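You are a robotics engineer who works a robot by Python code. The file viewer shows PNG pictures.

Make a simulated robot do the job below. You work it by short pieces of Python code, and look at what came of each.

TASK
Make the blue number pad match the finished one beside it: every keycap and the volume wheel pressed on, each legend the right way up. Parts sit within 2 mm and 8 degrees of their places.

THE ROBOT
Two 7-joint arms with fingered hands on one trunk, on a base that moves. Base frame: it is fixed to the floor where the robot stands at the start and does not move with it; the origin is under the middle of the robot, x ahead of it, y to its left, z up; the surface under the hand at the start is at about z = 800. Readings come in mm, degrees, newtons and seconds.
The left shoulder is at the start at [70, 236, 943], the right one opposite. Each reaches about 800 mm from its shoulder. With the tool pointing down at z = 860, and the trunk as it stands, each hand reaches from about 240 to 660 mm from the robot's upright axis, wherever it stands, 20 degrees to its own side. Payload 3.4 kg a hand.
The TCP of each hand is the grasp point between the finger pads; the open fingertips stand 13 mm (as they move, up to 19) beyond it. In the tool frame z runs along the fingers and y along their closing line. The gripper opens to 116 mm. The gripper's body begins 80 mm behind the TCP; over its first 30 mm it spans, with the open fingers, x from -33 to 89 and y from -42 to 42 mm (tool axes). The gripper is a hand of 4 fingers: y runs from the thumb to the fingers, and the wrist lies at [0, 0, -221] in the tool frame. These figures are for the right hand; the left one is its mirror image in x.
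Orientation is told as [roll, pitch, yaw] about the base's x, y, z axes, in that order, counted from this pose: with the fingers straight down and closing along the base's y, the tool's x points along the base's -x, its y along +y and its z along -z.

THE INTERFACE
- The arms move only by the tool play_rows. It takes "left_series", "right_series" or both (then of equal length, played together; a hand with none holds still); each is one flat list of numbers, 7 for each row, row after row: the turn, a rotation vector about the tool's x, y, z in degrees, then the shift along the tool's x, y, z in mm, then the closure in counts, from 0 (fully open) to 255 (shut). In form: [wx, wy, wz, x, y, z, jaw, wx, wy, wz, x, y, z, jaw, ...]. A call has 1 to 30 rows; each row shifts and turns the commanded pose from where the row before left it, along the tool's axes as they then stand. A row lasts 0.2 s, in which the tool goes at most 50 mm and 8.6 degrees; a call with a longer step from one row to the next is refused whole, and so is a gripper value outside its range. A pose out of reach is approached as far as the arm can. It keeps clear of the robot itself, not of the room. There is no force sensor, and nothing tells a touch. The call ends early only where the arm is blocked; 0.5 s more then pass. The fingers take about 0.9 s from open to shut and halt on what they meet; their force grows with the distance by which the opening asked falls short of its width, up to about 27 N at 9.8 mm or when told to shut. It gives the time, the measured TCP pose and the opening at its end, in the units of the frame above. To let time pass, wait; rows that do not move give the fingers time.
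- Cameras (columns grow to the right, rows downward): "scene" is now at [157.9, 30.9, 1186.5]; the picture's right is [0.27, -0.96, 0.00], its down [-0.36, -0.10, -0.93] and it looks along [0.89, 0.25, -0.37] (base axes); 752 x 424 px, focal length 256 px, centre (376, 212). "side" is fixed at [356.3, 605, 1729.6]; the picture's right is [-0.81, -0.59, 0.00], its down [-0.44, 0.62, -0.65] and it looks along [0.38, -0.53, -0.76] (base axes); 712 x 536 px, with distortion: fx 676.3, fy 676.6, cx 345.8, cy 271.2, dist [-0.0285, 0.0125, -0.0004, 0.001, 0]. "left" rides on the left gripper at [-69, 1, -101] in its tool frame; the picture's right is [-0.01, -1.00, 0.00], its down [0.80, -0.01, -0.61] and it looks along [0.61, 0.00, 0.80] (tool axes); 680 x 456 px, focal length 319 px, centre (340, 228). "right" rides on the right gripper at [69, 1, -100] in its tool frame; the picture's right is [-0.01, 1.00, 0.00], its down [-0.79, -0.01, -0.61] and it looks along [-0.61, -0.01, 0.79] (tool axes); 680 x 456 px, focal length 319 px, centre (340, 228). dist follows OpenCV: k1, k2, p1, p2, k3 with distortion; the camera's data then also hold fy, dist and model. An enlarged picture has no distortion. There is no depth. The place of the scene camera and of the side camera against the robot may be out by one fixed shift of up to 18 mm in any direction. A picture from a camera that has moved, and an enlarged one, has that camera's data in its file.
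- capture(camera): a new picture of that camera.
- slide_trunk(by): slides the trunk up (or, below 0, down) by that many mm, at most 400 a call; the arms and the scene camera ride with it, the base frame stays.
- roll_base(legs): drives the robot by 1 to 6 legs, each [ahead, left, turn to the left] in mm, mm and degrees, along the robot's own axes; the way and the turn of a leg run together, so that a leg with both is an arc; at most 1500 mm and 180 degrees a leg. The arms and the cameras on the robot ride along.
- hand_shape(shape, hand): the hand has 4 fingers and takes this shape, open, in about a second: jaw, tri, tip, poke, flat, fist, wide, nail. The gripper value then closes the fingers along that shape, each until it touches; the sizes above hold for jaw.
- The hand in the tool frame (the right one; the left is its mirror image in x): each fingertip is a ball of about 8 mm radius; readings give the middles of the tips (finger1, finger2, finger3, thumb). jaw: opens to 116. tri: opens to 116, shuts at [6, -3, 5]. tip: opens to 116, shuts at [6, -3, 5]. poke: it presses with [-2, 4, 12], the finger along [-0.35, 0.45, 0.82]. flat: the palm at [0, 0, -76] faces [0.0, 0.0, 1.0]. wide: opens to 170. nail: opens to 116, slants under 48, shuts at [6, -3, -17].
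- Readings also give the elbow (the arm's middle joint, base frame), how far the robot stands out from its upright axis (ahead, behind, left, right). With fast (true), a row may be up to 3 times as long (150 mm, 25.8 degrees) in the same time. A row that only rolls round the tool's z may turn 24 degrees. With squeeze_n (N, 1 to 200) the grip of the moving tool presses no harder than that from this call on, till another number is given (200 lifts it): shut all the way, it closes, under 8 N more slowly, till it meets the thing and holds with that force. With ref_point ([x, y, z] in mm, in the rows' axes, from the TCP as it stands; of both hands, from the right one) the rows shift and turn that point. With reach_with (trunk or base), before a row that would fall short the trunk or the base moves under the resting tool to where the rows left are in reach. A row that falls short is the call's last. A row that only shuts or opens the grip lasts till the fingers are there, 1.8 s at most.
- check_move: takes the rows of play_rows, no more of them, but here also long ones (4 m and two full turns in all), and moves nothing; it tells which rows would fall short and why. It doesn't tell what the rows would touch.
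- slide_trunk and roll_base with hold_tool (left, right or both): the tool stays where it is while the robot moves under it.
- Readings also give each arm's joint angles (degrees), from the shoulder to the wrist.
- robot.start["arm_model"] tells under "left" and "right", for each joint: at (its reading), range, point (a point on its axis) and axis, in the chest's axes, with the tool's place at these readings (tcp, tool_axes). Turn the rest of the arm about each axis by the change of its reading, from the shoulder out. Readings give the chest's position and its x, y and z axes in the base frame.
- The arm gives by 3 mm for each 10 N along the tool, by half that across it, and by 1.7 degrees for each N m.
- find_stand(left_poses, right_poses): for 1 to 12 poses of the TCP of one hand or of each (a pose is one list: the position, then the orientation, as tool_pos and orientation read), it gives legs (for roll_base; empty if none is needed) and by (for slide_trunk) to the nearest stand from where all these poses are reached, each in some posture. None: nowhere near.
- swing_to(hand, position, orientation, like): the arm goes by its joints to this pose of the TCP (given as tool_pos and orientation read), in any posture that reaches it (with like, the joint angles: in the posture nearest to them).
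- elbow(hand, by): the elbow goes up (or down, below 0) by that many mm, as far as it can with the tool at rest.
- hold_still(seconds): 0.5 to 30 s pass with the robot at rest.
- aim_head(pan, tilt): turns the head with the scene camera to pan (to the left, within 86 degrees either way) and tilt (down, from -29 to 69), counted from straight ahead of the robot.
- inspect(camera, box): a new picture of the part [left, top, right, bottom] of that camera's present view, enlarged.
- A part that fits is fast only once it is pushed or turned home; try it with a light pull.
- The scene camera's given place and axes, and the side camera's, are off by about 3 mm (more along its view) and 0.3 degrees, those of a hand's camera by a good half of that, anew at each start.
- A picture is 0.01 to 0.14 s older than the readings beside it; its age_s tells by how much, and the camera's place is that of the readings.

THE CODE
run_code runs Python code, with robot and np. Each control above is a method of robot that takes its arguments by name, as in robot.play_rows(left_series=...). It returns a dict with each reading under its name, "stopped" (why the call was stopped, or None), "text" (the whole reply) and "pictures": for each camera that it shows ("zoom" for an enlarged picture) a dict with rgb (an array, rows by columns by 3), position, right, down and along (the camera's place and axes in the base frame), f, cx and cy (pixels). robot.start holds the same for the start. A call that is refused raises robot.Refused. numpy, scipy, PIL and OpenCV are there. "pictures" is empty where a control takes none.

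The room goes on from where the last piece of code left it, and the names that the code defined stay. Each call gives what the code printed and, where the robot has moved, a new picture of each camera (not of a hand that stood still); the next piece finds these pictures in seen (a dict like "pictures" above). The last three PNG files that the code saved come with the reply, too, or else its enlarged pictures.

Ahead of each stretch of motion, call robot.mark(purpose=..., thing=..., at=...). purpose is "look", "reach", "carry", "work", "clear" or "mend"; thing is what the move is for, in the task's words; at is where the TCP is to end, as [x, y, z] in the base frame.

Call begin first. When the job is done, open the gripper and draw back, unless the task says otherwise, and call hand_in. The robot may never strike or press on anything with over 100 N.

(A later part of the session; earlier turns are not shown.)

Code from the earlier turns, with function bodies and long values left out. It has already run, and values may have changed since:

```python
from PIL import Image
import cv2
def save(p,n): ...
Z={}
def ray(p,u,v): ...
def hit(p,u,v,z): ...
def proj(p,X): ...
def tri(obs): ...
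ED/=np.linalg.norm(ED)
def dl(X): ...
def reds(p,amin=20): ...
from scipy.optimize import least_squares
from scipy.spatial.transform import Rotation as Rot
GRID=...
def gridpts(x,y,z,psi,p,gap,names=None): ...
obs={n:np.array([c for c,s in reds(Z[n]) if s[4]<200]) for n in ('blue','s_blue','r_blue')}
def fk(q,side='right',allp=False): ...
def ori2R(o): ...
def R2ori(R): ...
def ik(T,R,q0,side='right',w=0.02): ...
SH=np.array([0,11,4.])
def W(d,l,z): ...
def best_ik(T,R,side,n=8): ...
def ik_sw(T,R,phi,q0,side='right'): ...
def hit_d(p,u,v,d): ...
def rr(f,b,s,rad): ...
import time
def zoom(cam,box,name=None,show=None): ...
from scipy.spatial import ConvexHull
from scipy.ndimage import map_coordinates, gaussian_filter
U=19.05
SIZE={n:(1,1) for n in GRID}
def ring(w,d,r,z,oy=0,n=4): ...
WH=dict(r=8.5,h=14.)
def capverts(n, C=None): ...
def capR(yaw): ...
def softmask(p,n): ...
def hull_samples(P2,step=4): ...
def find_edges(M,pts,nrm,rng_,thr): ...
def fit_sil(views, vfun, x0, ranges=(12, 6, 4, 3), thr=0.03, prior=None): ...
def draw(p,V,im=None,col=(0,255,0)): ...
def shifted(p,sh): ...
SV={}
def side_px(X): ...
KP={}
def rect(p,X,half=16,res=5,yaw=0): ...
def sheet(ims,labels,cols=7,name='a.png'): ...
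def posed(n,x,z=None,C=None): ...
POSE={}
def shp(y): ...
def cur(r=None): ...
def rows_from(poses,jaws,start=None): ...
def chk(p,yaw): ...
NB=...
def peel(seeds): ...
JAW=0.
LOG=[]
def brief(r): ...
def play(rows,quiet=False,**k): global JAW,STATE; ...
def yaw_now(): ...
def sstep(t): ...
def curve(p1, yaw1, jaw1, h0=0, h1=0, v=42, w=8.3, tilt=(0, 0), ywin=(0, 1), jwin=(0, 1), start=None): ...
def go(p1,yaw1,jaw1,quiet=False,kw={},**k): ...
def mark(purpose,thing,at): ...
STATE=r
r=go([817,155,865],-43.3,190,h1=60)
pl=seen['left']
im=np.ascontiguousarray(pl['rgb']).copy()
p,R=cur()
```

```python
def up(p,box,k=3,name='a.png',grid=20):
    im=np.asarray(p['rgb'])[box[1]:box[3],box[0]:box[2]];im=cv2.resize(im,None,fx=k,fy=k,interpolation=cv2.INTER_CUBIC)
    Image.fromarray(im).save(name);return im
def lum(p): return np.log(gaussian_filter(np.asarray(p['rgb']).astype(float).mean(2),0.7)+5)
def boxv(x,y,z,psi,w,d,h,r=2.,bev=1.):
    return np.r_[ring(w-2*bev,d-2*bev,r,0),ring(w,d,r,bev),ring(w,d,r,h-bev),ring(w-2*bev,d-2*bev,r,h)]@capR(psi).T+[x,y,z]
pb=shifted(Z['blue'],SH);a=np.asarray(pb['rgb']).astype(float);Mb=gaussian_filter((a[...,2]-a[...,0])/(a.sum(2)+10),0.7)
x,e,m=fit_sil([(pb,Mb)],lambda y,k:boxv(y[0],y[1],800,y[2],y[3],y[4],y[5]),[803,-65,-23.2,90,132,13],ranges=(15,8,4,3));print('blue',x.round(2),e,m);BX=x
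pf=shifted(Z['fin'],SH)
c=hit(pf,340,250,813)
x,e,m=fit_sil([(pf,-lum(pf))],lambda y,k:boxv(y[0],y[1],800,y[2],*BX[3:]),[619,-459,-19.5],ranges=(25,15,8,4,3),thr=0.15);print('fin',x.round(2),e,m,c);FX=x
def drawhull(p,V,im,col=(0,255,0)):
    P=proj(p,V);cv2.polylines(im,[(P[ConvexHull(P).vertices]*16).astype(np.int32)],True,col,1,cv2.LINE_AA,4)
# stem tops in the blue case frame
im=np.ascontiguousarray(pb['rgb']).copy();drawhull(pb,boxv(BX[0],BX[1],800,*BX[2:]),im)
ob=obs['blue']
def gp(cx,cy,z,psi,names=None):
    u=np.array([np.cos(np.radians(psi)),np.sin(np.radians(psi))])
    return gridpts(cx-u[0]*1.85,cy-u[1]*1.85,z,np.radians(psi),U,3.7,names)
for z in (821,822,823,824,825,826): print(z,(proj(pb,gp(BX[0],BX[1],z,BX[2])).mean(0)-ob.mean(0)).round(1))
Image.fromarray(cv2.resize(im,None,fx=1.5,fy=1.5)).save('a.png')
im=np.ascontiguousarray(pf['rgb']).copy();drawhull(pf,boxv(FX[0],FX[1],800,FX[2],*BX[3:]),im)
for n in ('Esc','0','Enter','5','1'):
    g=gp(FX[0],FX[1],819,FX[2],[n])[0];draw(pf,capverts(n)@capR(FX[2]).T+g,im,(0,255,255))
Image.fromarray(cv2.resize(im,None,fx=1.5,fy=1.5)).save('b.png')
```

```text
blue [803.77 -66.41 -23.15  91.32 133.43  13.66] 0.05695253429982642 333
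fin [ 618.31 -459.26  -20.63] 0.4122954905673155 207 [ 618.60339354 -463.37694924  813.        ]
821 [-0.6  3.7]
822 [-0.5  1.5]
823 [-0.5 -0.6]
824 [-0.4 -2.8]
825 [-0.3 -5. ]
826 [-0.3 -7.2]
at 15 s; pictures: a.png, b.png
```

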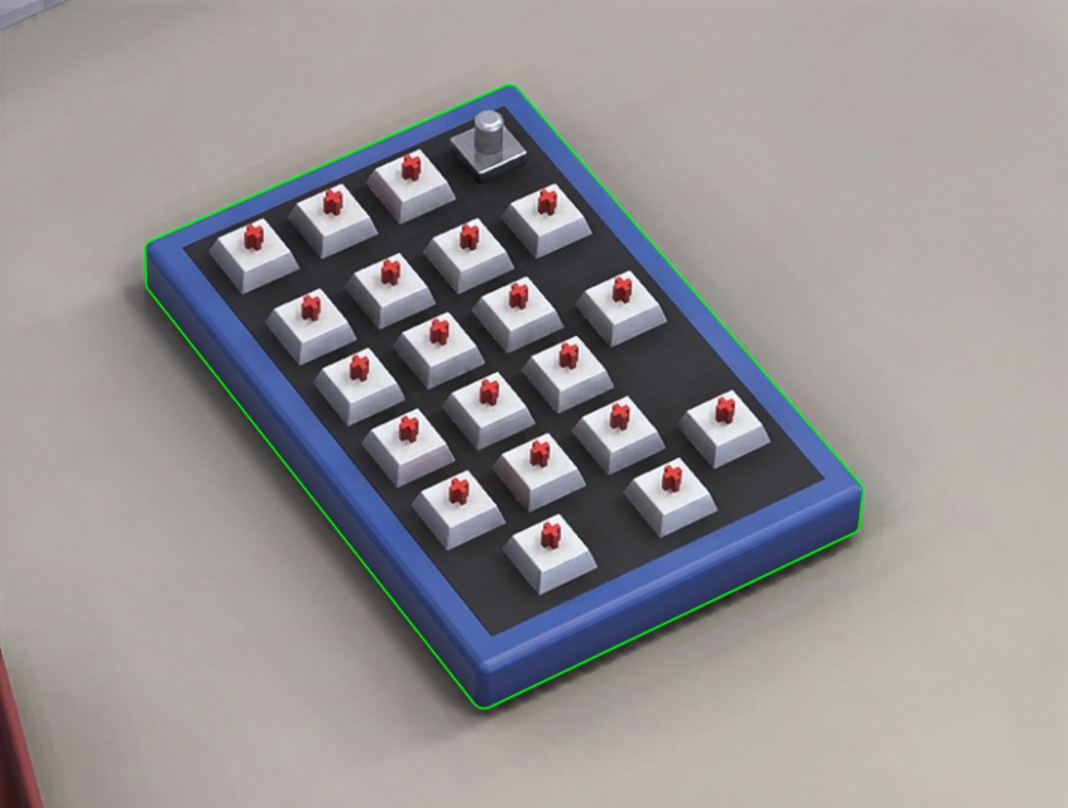

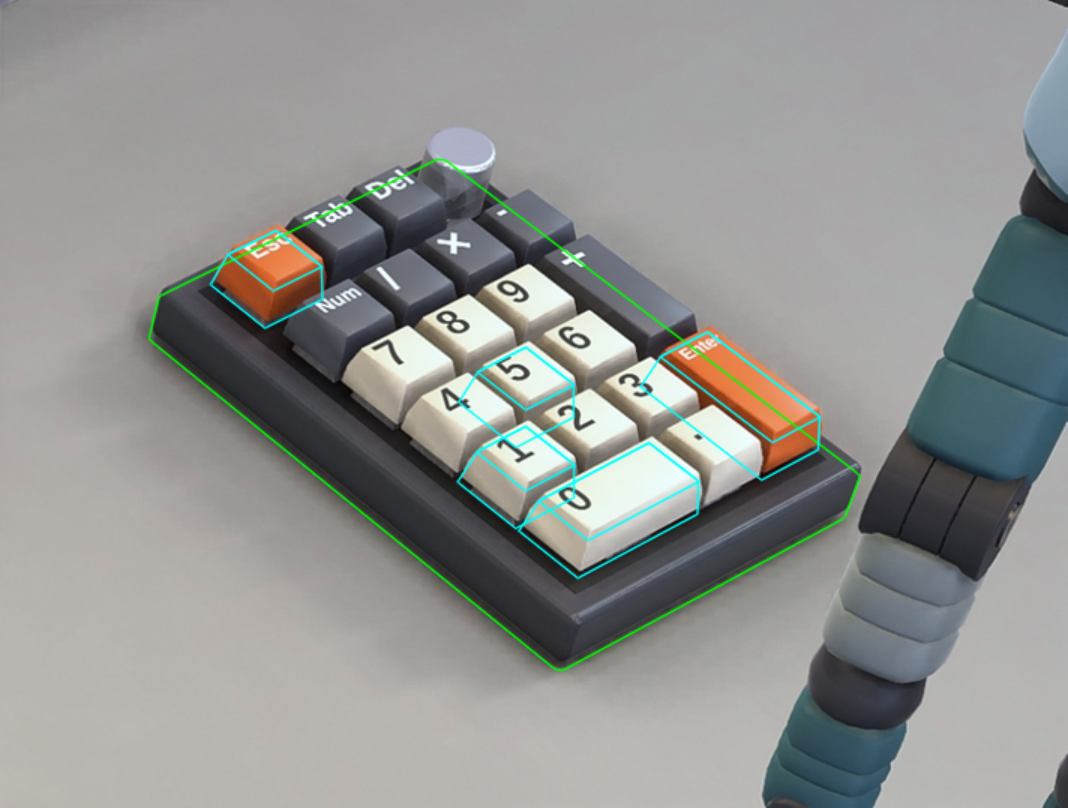

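```python
def zoom_at(cam,X,wpx=None,size_mm=40,pic=None,name=None,show=None):
    p=pic or robot.capture(camera=cam)['pictures'][cam]
    c=proj(p,X);H,Wd=p['rgb'].shape[:2]
    hh=max(H/12,size_mm/2*p['f']/((np.asarray(X)-p['position'])@p['along']));hw=hh*Wd/H
    c=np.clip(c,[hw,hh],[Wd-hw,H-hh])
    return zoom(cam,[c[0]-hw,c[1]-hh,c[0]+hw,c[1]+hh],name,show)
HV={};ims=[]
for n in ('+','Enter','Esc','.','/','1'):
    p=zoom_at('left',posed(n,POSE[n]).mean(0),size_mm=60 if n in('+','Enter') else 36,pic=pl);HV[n]=p
    x,e,m=fit_sil([(p,softmask(p,n))],lambda y,k:posed(n,y,z=y[3]),np.r_[POSE[n]+[-2.5,2,0],803],ranges=(25,15,8,4,3))
    print(n,x.round(2),(x[:3]-POSE[n]).round(1),round(e,2),m);ims.append(cv2.resize(draw(p,posed(n,x,z=x[3])),None,fx=.7,fy=.7))
sheet(ims,list(HV),3)
p=Z['f3'];x,e,m=fit_sil([(p,softmask(p,'4'))],lambda y,k:posed('4',y),[897,143,-130],ranges=(40,25,15,8,4,3));print(x,e,m)
Image.fromarray(draw(p,posed('4',x))).save('b.png');X4=x
```

```text
+ [812.37 115.58   3.59 805.47] [-2.2  2.3  0.2] 0.58 200
Enter [898.47 185.21 -49.97 803.89] [-1.3  2.4  0.4] 0.33 229
Esc [905.56 236.34 -34.8  804.38] [-1.4  2.4  0.2] 0.38 232
. [ 804.28  225.   -164.42  806.48] [-1.2  0.8  0.1] 0.3 146
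/ [747.64 192.08   4.6  804.65] [-2.2  2.1  0. ] 0.24 158
1 [698.85 229.07 -22.55 807.69] [ 0.8 -0.  -0. ] 0.54 132
[ 893.26740905  144.26762256 -138.20035184] 0.3681470045496188 131
at 15 s; pictures: a.png, b.png
```

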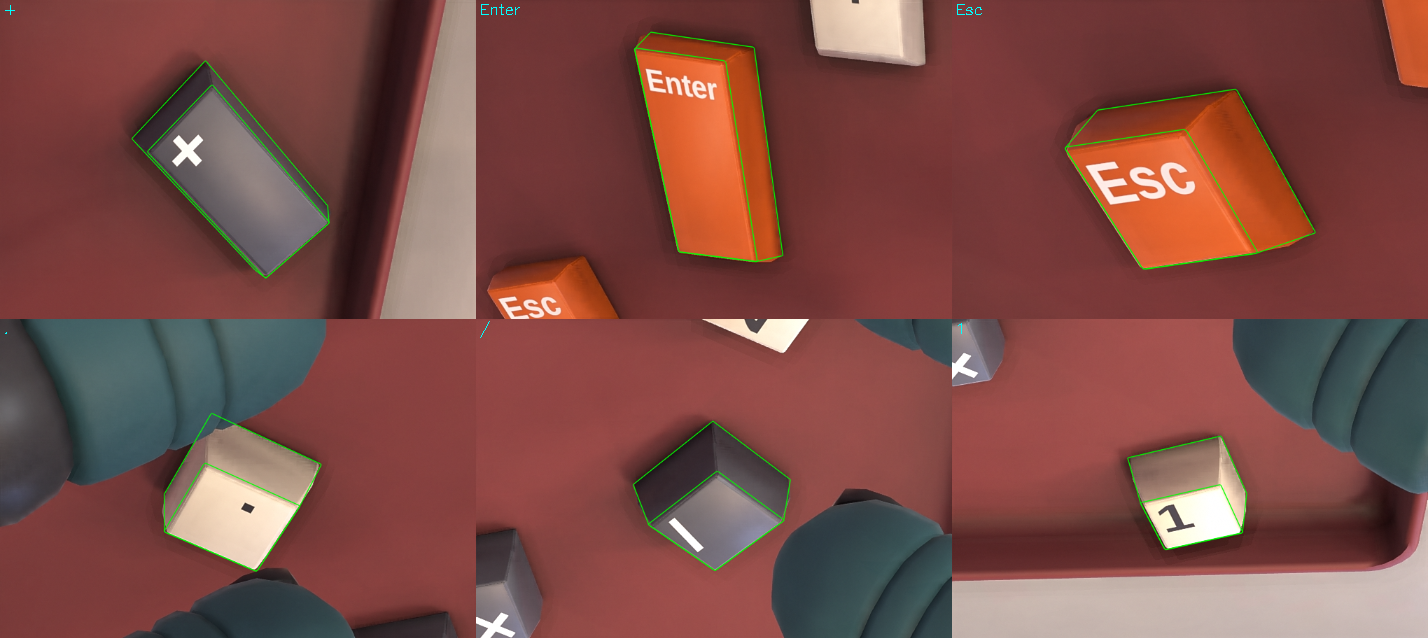

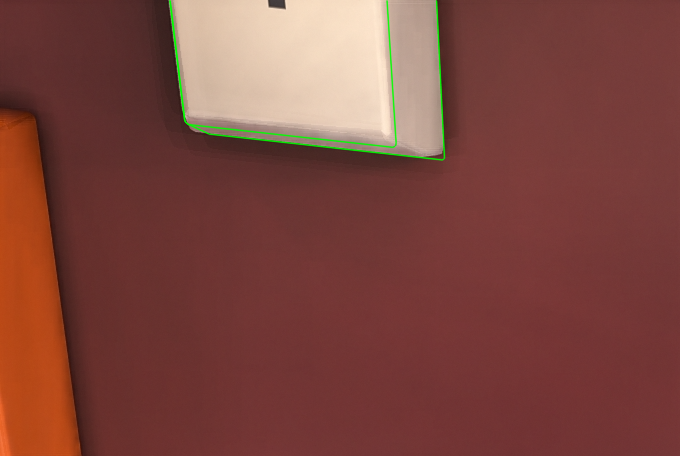

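```python
def oring(w,d,c,z): # chamfered rectangle
    return np.array([(sx*(w/2-a),sy*(d/2-b),z) for sx,sy,o in[(1,1,1),(-1,1,-1),(-1,-1,1),(1,-1,-1)] for a,b in [(0,c),(c,0)][::o]])
CAP=dict(b=18.2,t=15.4,h=9.4,c1=.7,c2=.6,cb=.5,ct=.5,i1=.5,i2=.6)
def capverts(n,C=None):
    if n=='wheel':
        a=np.linspace(0,2*np.pi,32,endpoint=False);c=np.c_[np.cos(a),np.sin(a)]*WH['r']
        return np.r_[np.c_[c,np.zeros(32)],np.c_[c,np.full(32,WH['h'])]]
    C=C or CAP;ex,ey=(SIZE[n][0]-1)*U,(SIZE[n][1]-1)*U;b,t=C['b'],C['t']
    return np.r_[oring(b+ex-2*C['i1'],b+ey-2*C['i1'],.1,0),oring(b+ex,b+ey,C['cb'],C['c1']),oring(t+ex,t+ey,C['ct'],C['h']-C['c2']),oring(t+ex-2*C['i2'],t+ey-2*C['i2'],.1,C['h'])]
def draw(p,V,im=None,col=(0,255,0)):
    im=np.ascontiguousarray(p['rgb']).copy() if im is None else im
    P=proj(p,V);k=8 if len(P)==32 else 32
    for Q in (P[ConvexHull(P).vertices],P[-k:]): cv2.polylines(im,[(Q*16).astype(np.int32)],True,col,1,cv2.LINE_AA,4)
    return im
HV['4']=Z['f3'];POSE['4']=X4+[1.5,-2.2,0]
use=['+','Enter','Esc','/','1','4'];keys=list(CAP)
x0=np.r_[[CAP[k] for k in keys],804,np.concatenate([POSE[n]+[-1.8,2.2,0] for n in use])];nk=len(keys)
shp=lambda y:dict(zip(keys,y[:nk]))
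x,e,m=fit_sil([(HV[n],softmask(HV[n],n)) for n in use],lambda y,k:posed(use[k],y[nk+1+3*k:nk+4+3*k],z=y[nk],C=shp(y)),x0,ranges=(15,8,4,3,3),prior=lambda y:(y[:nk]-x0[:nk])*0.3)
print({k:round(v,2) for k,v in shp(x).items()},x[nk],e,m);C1=shp(x)
print(x[nk+1:].reshape(-1,3).round(2))
sheet([draw(HV[n],posed(n,x[nk+1+3*k:nk+4+3*k],z=x[nk],C=C1)) for k,n in enumerate(use) if n in('+','Esc','4','1')],['']*4,2)
```

```text
{'b': np.float64(18.27), 't': np.float64(16.43), 'h': np.float64(10.39), 'c1': np.float64(1.08), 'c2': np.float64(2.53), 'cb': np.float64(0.56), 'ct': np.float64(0.68), 'i1': np.float64(0.49), 'i2': np.float64(0.95)} 804.1356313286335 0.26873614036538535 1102
[[ 812.09  115.59    3.62]
 [ 898.23  184.87  -50.01]
 [ 905.48  236.05  -34.66]
 [ 747.75  191.99    4.54]
 [ 695.6   231.32  -22.65]
 [ 893.2   143.76 -138.18]]
at 15 s; pictures: a.png
```

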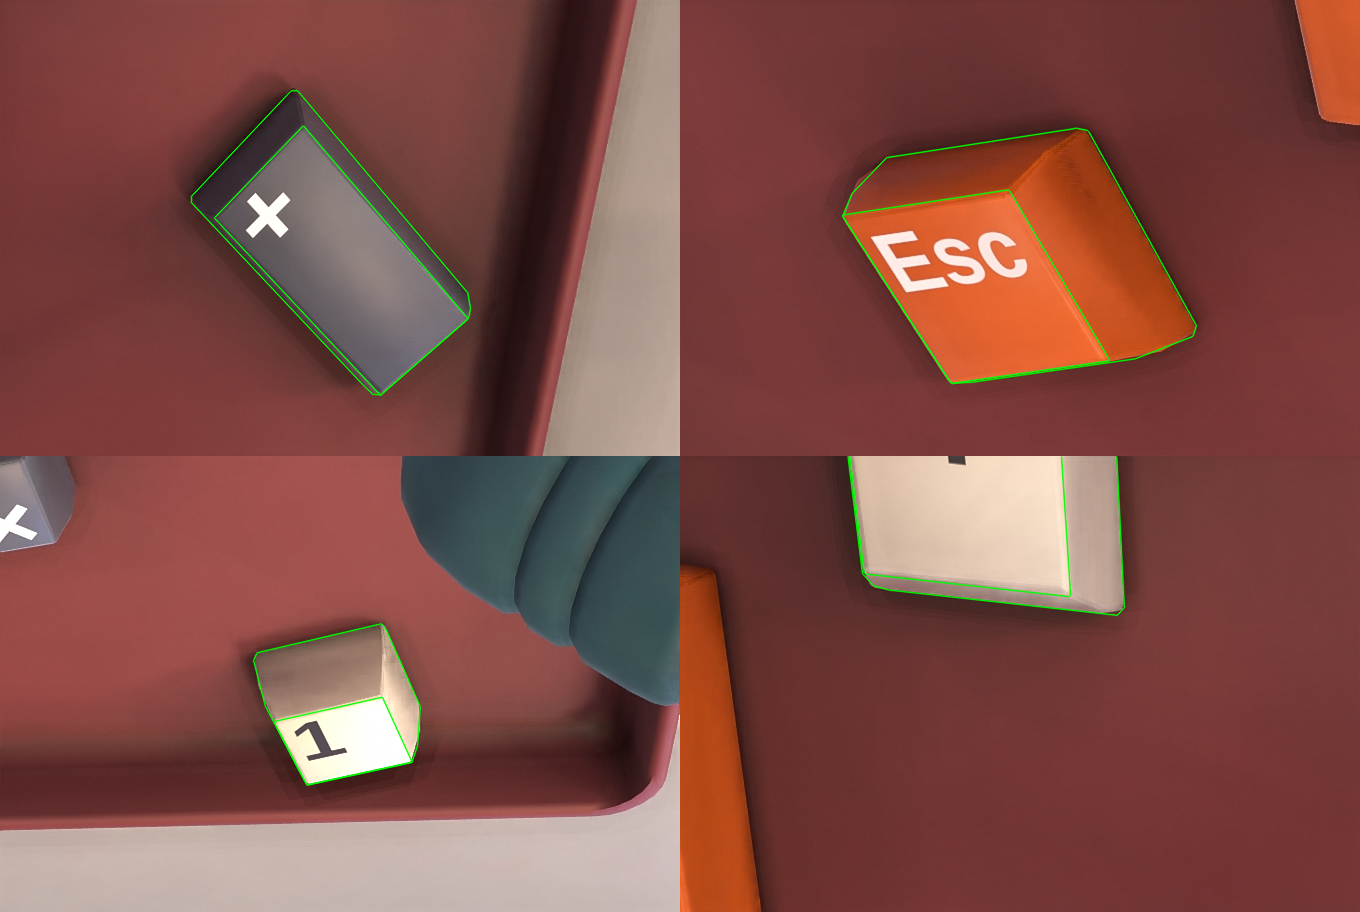

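```python
CAP=dict(C1);ZT=804.1
for n in POSE: POSE[n]=POSE[n]+[-1.8,2.2,0]
for k,n in enumerate(use): POSE[n]=x[nk+1+3*k:nk+4+3*k].copy()
w=hit(SV['wheel'],*proj(SV['wheel'],KP['wheel']+[2.6,-4.6,0]),819);POSE['wheel']=np.array([w[0]-1.8,w[1]+2.2,0]);print(POSE['wheel'])
PAD=np.array([800.,-63.,-23.2])
def slot(n,pad=None,z=0):
    pad=PAD if pad is None else pad
    return gridpts(pad[0],pad[1],z,np.radians(pad[2]),U,3.7,[n])[0]
def hdir(a): return np.array([np.cos(np.radians(a)),np.sin(np.radians(a)),0])
def half(n,s): # half width along the closing line
    if n=='wheel': return 8.
    return 7.7+(SIZE[n][0 if s%180==0 else 1]-1)*U/2
def blockers(n,s,extra=4.5):
    c=np.r_[POSE[n][:2],0];u=hdir(POSE[n][2]+s+90);B=set()
    for sg in(1,-1):
        b=c+u*sg*(half(n,s)+8+extra)
        for m in POSE:
            if m==n: continue
            q=(b-np.r_[POSE[m][:2],0])@capR(POSE[m][2]);hw=np.array([(SIZE.get(m,(1,1))[i]-1)*U/2+8.3 for i in(0,1)])
            if np.linalg.norm(np.maximum(np.abs(q[:2])-hw,0))<9.5: B.add(m)
    return B
SHO=np.array(STATE['chest position'])+np.array(STATE['chest axes']).T@[0,0,0]+hdir(-59.7)*68+hdir(30.3)*235
def j7off(p,th):
    wv=(np.r_[p[:2],0]+hdir(th)*50-SHO)[:2];D=np.linalg.norm(wv)
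    return np.degrees(np.arctan2(wv[1],wv[0]))-np.degrees(np.arccos(np.clip((305**2+D*D-275**2)/(2*305*D),-1,1)))+59.7+19,D
print('J7 check',-43.4-j7off(np.array([816-36,155+34]),-43.4)[0])
OPT={}
for n in GRID:
    OPT[n]=[]
    for s in(0,90,180,270):
        if n=='1' and s%180: continue
        for a in [POSE[n][2]+s+360*k for k in(-1,0,1)]:
            o,D=j7off(POSE[n],a)
            if abs(a-o)>158 or not 250<D<562 or (np.r_[POSE[n][:2],0]+hdir(a)*112)@ED>895: continue
            for b in [PAD[2]+s+360*k for k in(-1,0)]:
                o2,D2=j7off(slot(n),b)
                if abs(b-o2)>158 or D2>562 or (slot(n)+hdir(b)*112)@ED>895: continue
                OPT[n].append((s,a,b,frozenset(blockers(n,s))))
    print(n,[(s,round(a),round(b),set(B) or '') for s,a,b,B in OPT[n]])
```

```text
[943.70580946 268.15648266   0.        ]
J7 check -63.21263301256836
Esc [(90, 55, 67, ''), (180, 145, 157, '')]
Tab [(90, 89, 67, ''), (180, 179, 157, {'x'}), (270, -91, -113, '')]
Del [(90, -10, 67, ''), (180, 80, 157, ''), (270, 170, -113, '')]
Num []
/ [(90, 95, 67, ''), (270, -85, -113, '')]
x [(90, -119, 67, ''), (270, 61, -113, '')]
- [(90, 14, 67, ''), (270, 194, -113, '')]
7 [(0, -102, -23, ''), (90, -12, 67, ''), (270, 168, -113, '')]
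8 [(270, 149, -113, '')]
9 [(0, -22, -23, ''), (90, 68, 67, ''), (270, -112, -113, '')]
+ [(0, 4, -23, ''), (90, 94, 67, ''), (270, -86, -113, '')]
4 [(90, -48, 67, ''), (270, 132, -113, '')]
5 [(0, -61, -23, ''), (90, 29, 67, ''), (270, 209, -113, '')]
6 [(0, -112, -23, ''), (90, -22, 67, ''), (270, 158, -113, '')]
1 [(0, -23, -23, '')]
2 [(0, 20, -23, ''), (90, 110, 67, ''), (270, -70, -113, '')]
3 [(270, 127, -113, '')]
Enter [(0, -50, -23, ''), (90, 40, 67, '')]
0 [(0, 122, -23, ''), (270, 32, -113, '')]
. [(90, -75, 67, ''), (270, 105, -113, '')]
at 15 s; pictures: none, as the robot has not moved
```

```python
TILT=17.;G=np.array([-19.,0,5.])
def Rg(yaw,tilt=None): return ori2R([0,0,yaw])@Rot.from_euler('y',TILT if tilt is None else tilt,degrees=True).as_matrix()
def tcp_for(g,yaw,tilt=None): return np.asarray(g,float)-Rg(yaw,tilt)@G
def reach_ok(g,yaw,up=30,tilt=None):
    p0,R=cur();y0=yaw_now();k=max(2,int(abs(yaw-y0)/50)+1);p1=tcp_for(np.array(g)+[0,0,up],yaw,tilt)
    poses=[(p0+(p1-p0)*t,Rg(y0+(yaw-y0)*t,tilt)) for t in np.arange(1,k+1)/k]+[(tcp_for(g,yaw,tilt),Rg(yaw,tilt))]
    t=robot.check_move(left_series=rows_from(poses,[JAW]*len(poses)))['text']
    return t.startswith('every row'),t
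t0=time.time()
RP={}
for n in ('Esc','Del','-','1','0','Enter'):
    for b in (-203.2,-113.2,-23.2,66.8,156.8):
        ok,t=reach_ok(slot(n,z=832),b);RP[n,b]=ok
        if not ok and b>-200: print(n,b,t[:260])
print(RP,time.time()-t0)
```

```text
{('Esc', -203.2): False, ('Esc', -113.2): True, ('Esc', -23.2): True, ('Esc', 66.8): True, ('Esc', 156.8): True, ('Del', -203.2): False, ('Del', -113.2): True, ('Del', -23.2): True, ('Del', 66.8): True, ('Del', 156.8): True, ('-', -203.2): False, ('-', -113.2): True, ('-', -23.2): True, ('-', 66.8): True, ('-', 156.8): True, ('1', -203.2): False, ('1', -113.2): True, ('1', -23.2): True, ('1', 66.8): True, ('1', 156.8): True, ('0', -203.2): False, ('0', -113.2): True, ('0', -23.2): True, ('0', 66.8): True, ('0', 156.8): True, ('Enter', -203.2): False, ('Enter', -113.2): True, ('Enter', -23.2): True, ('Enter', 66.8): True, ('Enter', 156.8): True} 6.5305633544921875
at 15 s; pictures: scene, side
```

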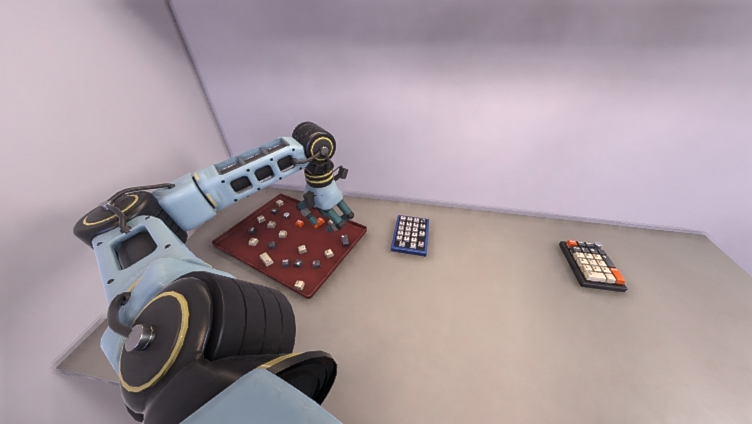

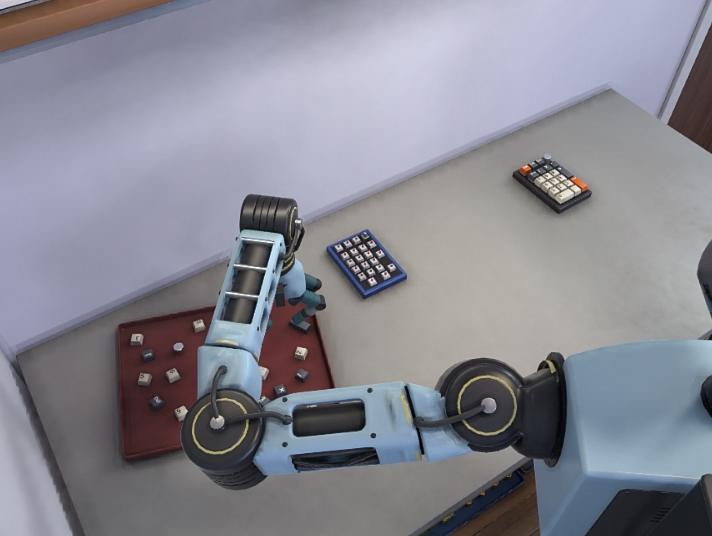

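```python
OPT={}
for n in GRID:
    OPT[n]=[]
    for s in(0,90,180,270):
        if n=='1' and s%180: continue
        b=PAD[2]+(s if s<270 else -90)
        if (slot(n)+hdir(b)*112)@ED>895: continue
        for a in [POSE[n][2]+s+360*k for k in(-1,0,1)]:
            o,D=j7off(POSE[n],a)
            if abs(a-o-5)>175 or (np.r_[POSE[n][:2],0]+hdir(a)*112)@ED>895: continue
            ok,t=reach_ok(np.r_[POSE[n][:2],816],a)
            if ok: OPT[n].append((s,a,b,frozenset(blockers(n,s))))
    print(n,[(s,round(a),round(b),set(B) or '') for s,a,b,B in OPT[n]])
```

```text
Esc [(90, 55, 67, ''), (180, 145, 157, ''), (270, -125, -113, '')]
Tab [(90, 89, 67, ''), (180, 179, 157, {'x'}), (270, -91, -113, '')]
Del [(90, -10, 67, ''), (180, 80, 157, ''), (270, 170, -113, '')]
Num [(270, 60, -113, '')]
/ [(90, 95, 67, ''), (180, 185, 157, ''), (270, -85, -113, '')]
x [(90, -119, 67, ''), (180, -29, 157, {'Tab'}), (270, 61, -113, '')]
- [(90, 14, 67, ''), (180, 104, 157, ''), (270, 194, -113, '')]
7 [(0, -102, -23, ''), (90, -12, 67, ''), (180, 78, 157, ''), (270, 168, -113, '')]
8 [(0, -121, -23, ''), (180, 59, 157, ''), (270, 149, -113, '')]
9 [(0, -22, -23, ''), (90, 68, 67, ''), (180, 158, 157, ''), (270, -112, -113, '')]
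+ [(0, 4, -23, ''), (90, 94, 67, ''), (180, 184, 157, ''), (270, -86, -113, '')]
4 [(0, -138, -23, ''), (90, -48, 67, ''), (180, 42, 157, ''), (270, 132, -113, '')]
5 [(0, -61, -23, ''), (90, 29, 67, ''), (180, 119, 157, ''), (270, 209, -113, '')]
6 [(0, -112, -23, ''), (90, -22, 67, ''), (180, 68, 157, ''), (270, 158, -113, '')]
1 [(0, -23, -23, '')]
2 [(0, 20, -23, ''), (90, 110, 67, ''), (180, -160, 157, ''), (270, -70, -113, '')]
3 [(0, 217, -23, ''), (270, 127, -113, '')]
Enter [(0, -50, -23, ''), (90, 40, 67, ''), (180, 130, 157, ''), (270, -140, -113, '')]
0 [(0, 122, -23, ''), (90, 212, 67, ''), (180, -58, 157, ''), (270, 32, -113, '')]
. [(0, 195, -23, ''), (90, -75, 67, ''), (180, 15, 157, ''), (270, 105, -113, '')]
at 15 s; pictures: scene, side
```

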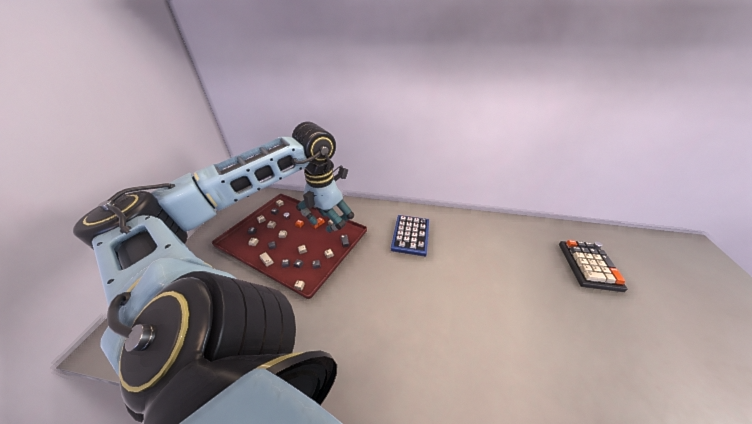

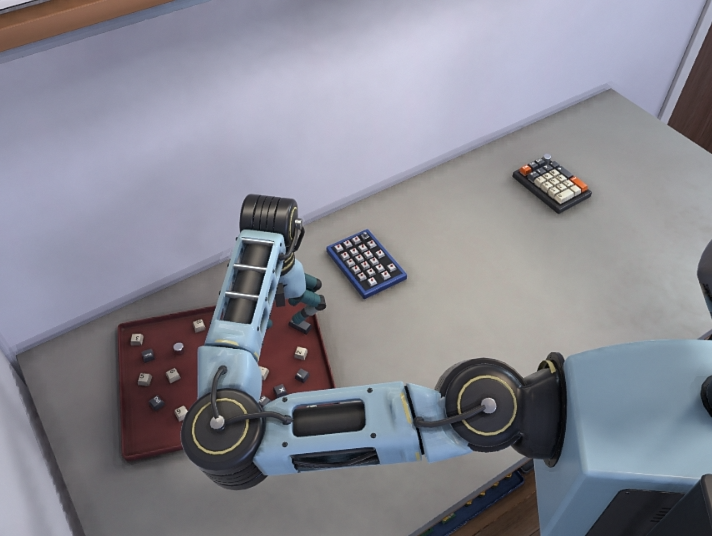

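```python
INT={'/','x','8','9','5','6','2','3'}
from functools import lru_cache
def search(placed0,y0,hard,beam=4000,first=None):
    B={(frozenset(placed0),round(y0)):(0.,[])}
    for step in range(20-len(placed0)):
        N={}
        for (pl_,y),(c,seq) in B.items():
            for n in GRID:
                if n in pl_ or (step==0 and first and n!=first): continue
                allnb=(NB[n][0,1]|NB[n][1,0])-{'wheel'}
                for s,a,b,blk in OPT[n]:
                    if not blk<=pl_: continue
                    if n in hard:
                        if not allnb<=pl_: continue
                    elif NB[n][(0,1) if s%180==0 else (1,0)]&pl_: continue
                    long_=half(n,s)>10
                    cc=c+max(abs(a-y),70)+max(abs(b-a),70)+(40 if long_ else 0)
                    key=(pl_|{n},round(b))
                    if key not in N or cc<N[key][0]: N[key]=(cc,seq+[(n,s,round(a),round(b))])
        B={k:v for k,v in N.items() if feasible(k[0],frozenset(hard))}
        if not B: return None
    return min(B.values(),key=lambda t:t[0])
@lru_cache(None)
def feasible(pl_,hard):
    gone=set(hard)|{'wheel'};ch=True
    gone-=pl_
    while ch:
        ch=False
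        for n in GRID:
            if n not in gone and n not in pl_ and any(NB[n][(0,1) if o[0]%180==0 else (1,0)]<=gone for o in OPT[n]): gone.add(n);ch=True
    return len(gone|pl_)==21
for hard in [('Tab', '8', '+', '2'), ('Num', 'x', '5', '3'), ('/', 'x', '5', '3'), ('/', '-', '5', '3'), ('/', '8', '+', '2'), ('/', '9', '4', '3'), ('/', '9', '5', '3'), ('/', '+', '5', '2'), ('/', '+', '5', '3'), ('/', '+', '5', '0'), ('/', '+', '5', '.'),('/','9','5','3','7'),('/','9','5','3','8'),('/','9','5','3','Num')]:
    print(hard,feasible(frozenset(),frozenset(hard)) and search([],-43,hard))
```

```text
('Tab', '8', '+', '2') (np.float64(3471.9308017631997), [('-', 90, 14, 67), ('/', 90, 95, 67), ('x', 270, 61, -113), ('4', 90, -48, 67), ('Num', 270, 60, -113), ('7', 0, -102, -23), ('6', 90, -22, 67), ('Del', 180, 80, 157), ('Esc', 180, 145, 157), ('9', 180, 158, 157), ('3', 0, 217, -23), ('.', 180, 15, 157), ('Tab', 90, 89, 67), ('5', 90, 29, 67), ('0', 270, 32, -113), ('8', 0, -121, -23), ('1', 0, -23, -23), ('2', 0, 20, -23), ('Enter', 90, 40, 67), ('+', 0, 4, -23)])
('Num', 'x', '5', '3') (np.float64(3511.9308017632), [('Tab', 270, -91, -113), ('8', 0, -121, -23), ('7', 90, -12, 67), ('Esc', 90, 55, 67), ('9', 90, 68, 67), ('6', 180, 68, 157), ('/', 180, 185, 157), ('+', 90, 94, 67), ('Num', 270, 60, -113), ('4', 0, -138, -23), ('1', 0, -23, -23), ('Del', 90, -10, 67), ('-', 180, 104, 157), ('2', 90, 110, 67), ('x', 270, 61, -113), ('Enter', 0, -50, -23), ('5', 90, 29, 67), ('0', 0, 122, -23), ('.', 90, -75, 67), ('3', 270, 127, -113)])
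('/', 'x', '5', '3') None
('/', '-', '5', '3') (np.float64(3685.1423214753077), [('6', 90, -22, 67), ('x', 270, 61, -113), ('4', 90, -48, 67), ('Del', 180, 80, 157), ('9', 180, 158, 157), ('+', 90, 94, 67), ('Num', 270, 60, -113), ('7', 0, -102, -23), ('1', 0, -23, -23), ('-', 90, 14, 67), ('2', 90, 110, 67), ('Esc', 180, 145, 157), ('8', 270, 149, -113), ('Tab', 270, -91, -113), ('/', 270, -85, -113), ('Enter', 0, -50, -23), ('5', 90, 29, 67), ('0', 0, 122, -23), ('.', 90, -75, 67), ('3', 270, 127, -113)])
('/', '8', '+', '2') None
('/', '9', '4', '3') (np.float64(3647.6901241852916), [('1', 0, -23, -23), ('-', 90, 14, 67), ('Num', 270, 60, -113), ('x', 90, -119, 67), ('Del', 180, 80, 157), ('Esc', 180, 145, 157), ('Tab', 90, 89, 67), ('7', 180, 78, 157), ('+', 180, 184, 157), ('8', 270, 149, -113), ('/', 270, -85, -113), ('2', 270, -70, -113), ('5', 0, -61, -23), ('6', 90, -22, 67), ('9', 90, 68, 67), ('Enter', 180, 130, 157), ('0', 0, 122, -23), ('.', 90, -75, 67), ('4', 180, 42, 157), ('3', 0, 217, -23)])
('/', '9', '5', '3') (np.float64(3636.805964692123), [('-', 90, 14, 67), ('Num', 270, 60, -113), ('4', 90, -48, 67), ('x', 270, 61, -113), ('7', 0, -102, -23), ('+', 0, 4, -23), ('1', 0, -23, -23), ('6', 90, -22, 67), ('Del', 180, 80, 157), ('Esc', 180, 145, 157), ('8', 270, 149, -113), ('Tab', 270, -91, -113), ('/', 270, -85, -113), ('9', 270, -112, -113), ('2', 270, -70, -113), ('Enter', 0, -50, -23), ('5', 90, 29, 67), ('0', 0, 122, -23), ('.', 90, -75, 67), ('3', 270, 127, -113)])
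('/', '+', '5', '2') None
('/', '+', '5', '3') (np.float64(3636.805964692123), [('-', 90, 14, 67), ('Num', 270, 60, -113), ('4', 90, -48, 67), ('x', 270, 61, -113), ('7', 0, -102, -23), ('1', 0, -23, -23), ('6', 90, -22, 67), ('Del', 180, 80, 157), ('Esc', 180, 145, 157), ('9', 180, 158, 157), ('8', 270, 149, -113), ('Tab', 270, -91, -113), ('/', 270, -85, -113), ('2', 270, -70, -113), ('Enter', 0, -50, -23), ('+', 0, 4, -23), ('5', 90, 29, 67), ('0', 0, 122, -23), ('.', 90, -75, 67), ('3', 270, 127, -113)])
('/', '+', '5', '0') (np.float64(3636.805964692123), [('-', 90, 14, 67), ('Num', 270, 60, -113), ('.', 90, -75, 67), ('x', 270, 61, -113), ('4', 90, -48, 67), ('Del', 180, 80, 157), ('Esc', 180, 145, 157), ('3', 0, 217, -23), ('1', 0, -23, -23), ('Enter', 90, 40, 67), ('Tab', 90, 89, 67), ('7', 180, 78, 157), ('9', 180, 158, 157), ('8', 270, 149, -113), ('/', 270, -85, -113), ('2', 270, -70, -113), ('6', 0, -112, -23), ('0', 270, 32, -113), ('5', 0, -61, -23), ('+', 0, 4, -23)])
('/', '+', '5', '.') (np.float64(3647.690124185291), [('1', 0, -23, -23), ('-', 90, 14, 67), ('Num', 270, 60, -113), ('x', 90, -119, 67), ('Del', 180, 80, 157), ('Esc', 180, 145, 157), ('9', 180, 158, 157), ('Enter', 180, 130, 157), ('3', 270, 127, -113), ('6', 0, -112, -23), ('Tab', 270, -91, -113), ('7', 0, -102, -23), ('4', 180, 42, 157), ('2', 90, 110, 67), ('0', 0, 122, -23), ('.', 180, 15, 157), ('8', 270, 149, -113), ('/', 270, -85, -113), ('5', 0, -61, -23), ('+', 0, 4, -23)])
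('/', '9', '5', '3', '7') (np.float64(3471.9308017631997), [('-', 90, 14, 67), ('x', 270, 61, -113), ('8', 0, -121, -23), ('+', 0, 4, -23), ('1', 0, -23, -23), ('6', 90, -22, 67), ('Num', 270, 60, -113), ('4', 0, -138, -23), ('7', 90, -12, 67), ('Del', 180, 80, 157), ('Esc', 180, 145, 157), ('Tab', 90, 89, 67), ('/', 90, 95, 67), ('9', 90, 68, 67), ('2', 90, 110, 67), ('Enter', 180, 130, 157), ('0', 0, 122, -23), ('.', 90, -75, 67), ('5', 180, 119, 157), ('3', 0, 217, -23)])
('/', '9', '5', '3', '8') None
('/', '9', '5', '3', 'Num') None
at 15 s; pictures: none, as the robot has not moved
```

```python
HARD=('/','9','5','3')
c,ORDER=search([],-43,HARD,first='4');print(c,ORDER)
def gpos(r=None):
    p,R=cur(r);return p+R@G
def gcurve(g1,yaw1,jaw1,h0=0,h1=0,v=40,w=8.2,ywin=(0,1),jwin=(0,1),tilt=None,via=None):
    # path of the pinch point; leaves upward by h0, arrives from h1 above
    tilt=TILT if tilt is None else tilt
    p0,Ra=cur();p0=p0+Ra@G;y0=yaw_now();p1=np.array(g1,float);ez=np.array([0,0,1.])
    t=np.linspace(0,1,400)[:,None]
    c0=p0+ez*h0 if h0 else p0+(p1-p0)/3;c1=p1+ez*h1 if h1 else p1-(p1-p0)/3
    P=(1-t)**3*p0+3*(1-t)**2*t*c0+3*(1-t)*t**2*c1+t**3*p1;t=t[:,0]
    Y=y0+(yaw1-y0)*np.clip((t-ywin[0])/(ywin[1]-ywin[0]),0,1)
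    J=JAW+(jaw1-JAW)*np.clip((t-jwin[0])/(jwin[1]-jwin[0]),0,1)
    e0=Rot.from_matrix(ori2R([0,0,y0]).T@Ra).as_rotvec();e1=np.radians([0,tilt,0]);de=np.degrees(np.linalg.norm(e1-e0))/399
    c=np.r_[0,np.cumsum(np.maximum(np.linalg.norm(np.diff(P,axis=0),axis=1)/v,np.hypot(np.diff(Y),de)/w))]+1e-9*np.arange(400)
    n=int(np.ceil(c[-1]+(1.0 if c[-1]>1 else 0)));wts=np.ones(n)
    if n>=3: wts[0]=.6;wts[-1]=.4
    tt=np.interp(np.cumsum(wts)/wts.sum()*c[-1],c,t);poses=[]
    for u in tt:
        R=ori2R([0,0,np.interp(u,t,Y)])@Rot.from_rotvec(e0+(e1-e0)*u).as_matrix()
        poses.append((np.array([np.interp(u,t,P[:,k]) for k in range(3)])-R@G,R))
    return poses,[np.interp(u,t,J) for u in tt]
def ggo(g1,yaw1,jaw1,quiet=False,kw={},**k):
    poses,j=gcurve(g1,yaw1,jaw1,**k);rows=rows_from(poses,j)
    for i in range(0,len(rows),210): r=play(rows[i:i+210],quiet,**kw)
    if not quiet: print('  pinch at',gpos().round(1),'aim',np.round(g1,1))
    return r
def cnt(gap): return float(np.clip(255*(1-gap/116.),0,255))
g=np.r_[POSE['4'][:2],836.];th=POSE['4'][2]+90
mark('reach','keycap 4',tcp_for(g-[0,0,20],th))
r=robot.hand_shape(shape='tip',hand='left');STATE=r;JAW=0;brief(r)
r=ggo(g,th,cnt(26),h1=25,v=25,jwin=(0,.7))
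```

```text
3645.1423214753086 [('4', 90, -48, 67), ('Num', 270, 60, -113), ('7', 0, -102, -23), ('1', 0, -23, -23), ('-', 90, 14, 67), ('Esc', 180, 145, 157), ('+', 180, 184, 157), ('8', 270, 149, -113), ('2', 270, -70, -113), ('Enter', 0, -50, -23), ('6', 90, -22, 67), ('0', 0, 122, -23), ('5', 90, 29, 67), ('x', 270, 61, -113), ('.', 90, -75, 67), ('Del', 180, 80, 157), ('Tab', 90, 89, 67), ('/', 90, 95, 67), ('9', 90, 68, 67), ('3', 270, 127, -113)]
t 16.1 pos [815.5, 154.9, 865.4] ori [0.0, 0.0, -43.4] gap 113.5 stop None 
  tips [[-20.0, 62.4, 5.0], [18.9, 62.9, 5.0], [19.6, -62.9, 4.8], [-19.5, -64.6, 4.7]] q [121.9, 108.4, -115.1, 111.3, -97.0, 98.4, -69.2]
t 17.6 pos [881.5, 158.0, 847.5] ori [0.0, 16.9, -47.9] gap 36.5 stop None 
  tips [[-18.6, 28.7, 4.8], [18.4, 27.9, 5.0], [19.1, -28.1, 5.3], [-18.5, -25.0, 4.2]] q [113.8, 83.2, -122.2, 75.5, -84.5, 99.2, -87.4]
  pinch at [892.7 145.6 837.2] aim [893.2 143.8 836. ]
at 18 s; pictures: scene, left, side
```

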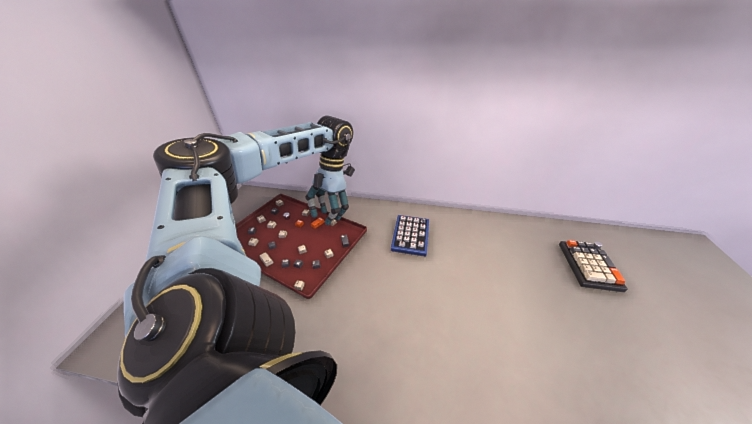

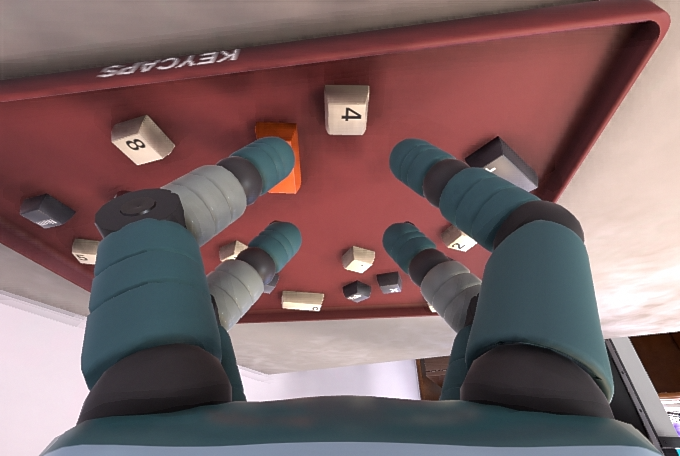

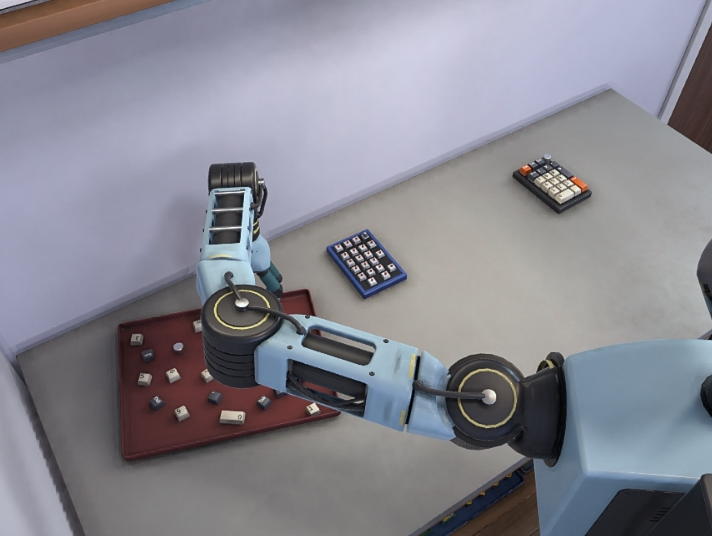

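```python
r=robot.capture(camera='left');print(r['text']);print(r.keys())
pl=r['pictures']['left']
p=zoom('left',[240,70,450,210],'h1','a.png')
```

```text
taken
dict_keys(['stopped', 'text', 'taken', 'pictures'])
at 18 s; pictures: a.png
```

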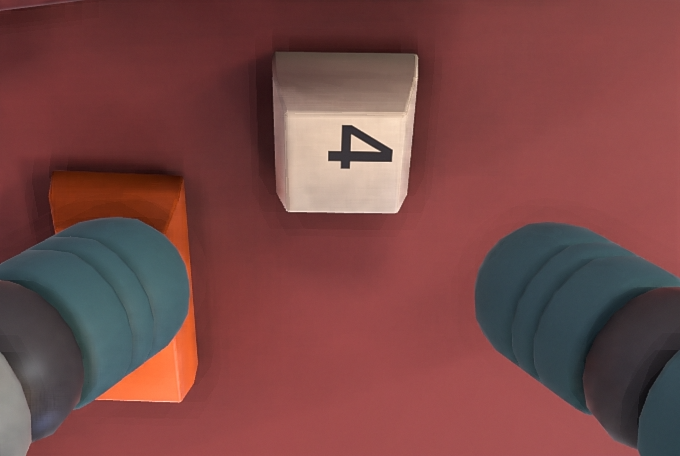

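```python
print(pl['position'],seen['left']['position'])
r=robot.hold_still(seconds=0.5);STATE=r;brief(r);print(gpos())
CAMT=np.array([-69.,1,-101])
def cam_in_tool(p,r=None):
    t,R=cur(r);return R.T@(p['position']-t),R.T@np.c_[p['right'],p['down'],p['along']]
pl=robot.capture(camera='left')['pictures']['left'];print(cam_in_tool(pl))
def tealmask(p):
    a=gaussian_filter(np.asarray(p['rgb']).astype(float),(0.7,0.7,0));return (a[...,1]-a[...,0])/(a.sum(2)+10)
def sphere_out(p,c,r,ang):
    d=np.asarray(c)-p['position'];D=np.linalg.norm(d);d=d/D
    e1=np.array(p['right'])-d*(d@p['right']);e1/=np.linalg.norm(e1);e2=np.cross(d,e1)
    return proj(p,c-d*r*r/D+r*np.sqrt(1-r*r/D/D)*(np.cos(ang)[:,None]*e1+np.sin(ang)[:,None]*e2))
def fit_ball(p,c0,arc,r=8.,free_r=False,ranges=(15,8,4,3)):
    M=tealmask(p);ang=np.radians(np.arange(arc[0],arc[1],3.));x=np.r_[0.,0.,r]
    C=lambda y:c0+y[0]*np.array(p['right'])+y[1]*np.array(p['down'])
    for rg in ranges:
        P=sphere_out(p,C(x),x[2],ang);nr=P-proj(p,C(x));nr/=np.linalg.norm(nr,axis=1)[:,None]
        E,ok=find_edges(M,P,nr,rg,0.02)
        s=least_squares(lambda y:np.r_[((sphere_out(p,C(y),y[2],ang)-E)*nr).sum(1)[ok],(y[2]-r)*(0.01 if free_r else 100)],x,loss='soft_l1');x=s.x
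    return C(x),x[2],float(np.median(np.abs(s.fun)))
t,R=cur();ims=[]
for i,arc in [(0,(-110,50)),(3,(130,290)),(1,(-110,40)),(2,(140,290))]:
    c0=t+R@STATE['left_fingertips'][i];p=zoom_at('left',c0,size_mm=28,pic=pl)
    c,rad,e=fit_ball(p,c0,arc,free_r=True,ranges=(25,15,8,4,3));print(i,(R.T@(c-t)).round(2),round(rad,2),round(e,2))
    im=np.ascontiguousarray(p['rgb']).copy();cv2.polylines(im,[(sphere_out(p,c,rad,np.linspace(0,6.3,80))*16).astype(np.int32)],True,(0,255,0),1,cv2.LINE_AA,4);ims.append(im)
n='4';p=zoom_at('left',posed(n,POSE[n]).mean(0),size_mm=32,pic=pl);HV['4b']=p
x,e,m=fit_sil([(p,softmask(p,n))],lambda y,k:posed(n,y,z=y[3]),np.r_[POSE[n],ZT],ranges=(25,15,8,4,3));print(x,e,m)
ims.append(draw(p,posed(n,x,z=x[3])));sheet(ims,['']*5,3)
```

```text
[946.2  87.9 924.3] [946.2  88.2 924.3]
t 18.3 pos [881.6, 157.8, 847.3] ori [0.1, 16.9, -48.1] gap 25.7 stop None 
  tips [[-19.1, 21.3, 4.5], [18.6, 20.7, 4.3], [19.4, -20.9, 4.9], [-18.8, -21.1, 5.4]] q [113.8, 83.3, -122.2, 75.6, -84.6, 99.1, -87.3]
[892.77662883 145.35651072 836.99259769]
(array([ -68.5110816 ,    1.57034819, -101.39263141]), array([[-0.01009271,  0.79516476,  0.60626196],
       [-0.99999782, -0.00900402, -0.00488996],
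       [ 0.0015636 , -0.60624116,  0.79527997]]))
0 [-18.6   20.7    4.12] 7.86 0.65
3 [-18.2  -21.27   4.94] 7.89 0.47
1 [18.67 20.51  4.25] 7.73 0.4
2 [ 19.29 -20.69   4.98] 7.77 0.43
[ 891.69524952  144.86375003 -138.21791588  803.97007156] 0.5511871459285329 261
at 18 s; pictures: scene, left, side
```

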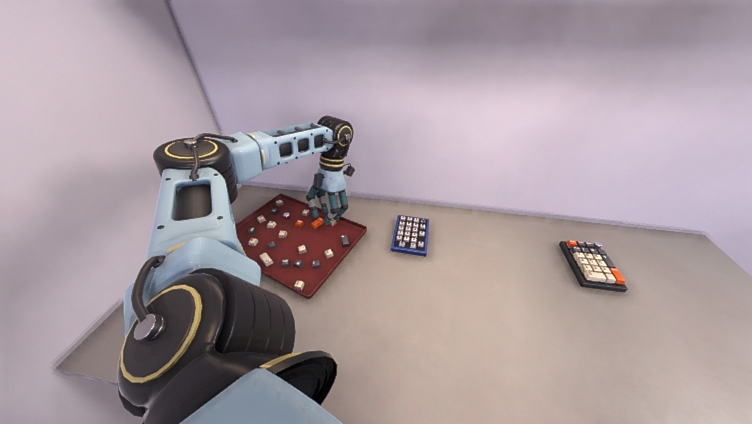

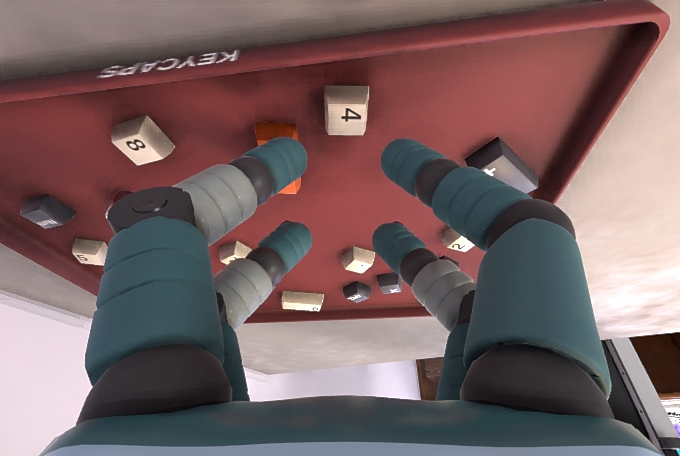

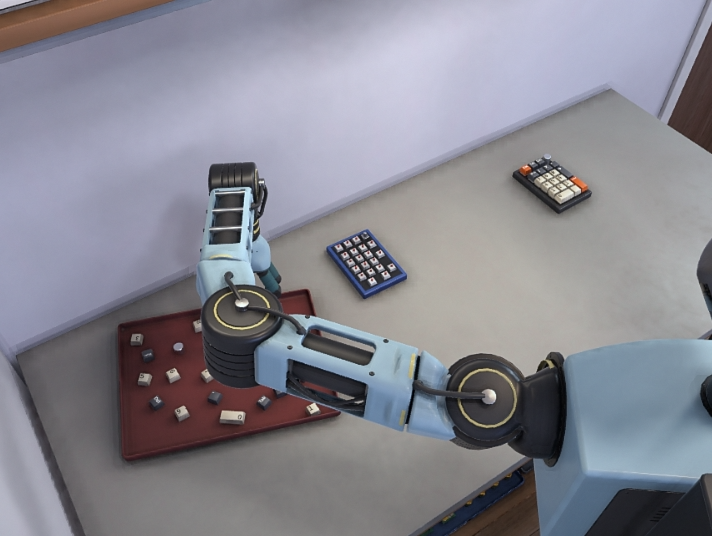

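```python
G=np.array([-18.5,-0.3,4.6]);POSE['4']=x[:3].copy();ZT=804.0
g=np.r_[POSE['4'][:2],815.3];th=POSE['4'][2]+90
r=ggo(g,th,JAW,h1=8,v=11)
p=zoom('left',[270,110,420,210],'h2','a.png')
x,e,m=fit_sil([(p,softmask(p,n))],lambda y,k:posed(n,y,z=y[3]),np.r_[POSE[n],ZT],ranges=(15,8,4,3));print(x,e,m)
```

```text
t 19.4 pos [881.1, 155.6, 825.0] ori [0.1, 16.9, -48.1] gap 25.0 stop None 
  tips [[-19.1, 21.3, 4.5], [18.6, 20.7, 4.3], [19.4, -20.9, 4.9], [-18.8, -21.1, 5.4]] q [110.6, 82.3, -123.2, 74.9, -83.4, 95.1, -87.4]
  pinch at [891.8 143.2 815.2] aim [891.7 144.9 815.3]
[ 892.31131645  142.36569847 -138.20632742  806.13615317] 0.19608604961854087 220
at 19 s; pictures: scene, left, side, a.png
```

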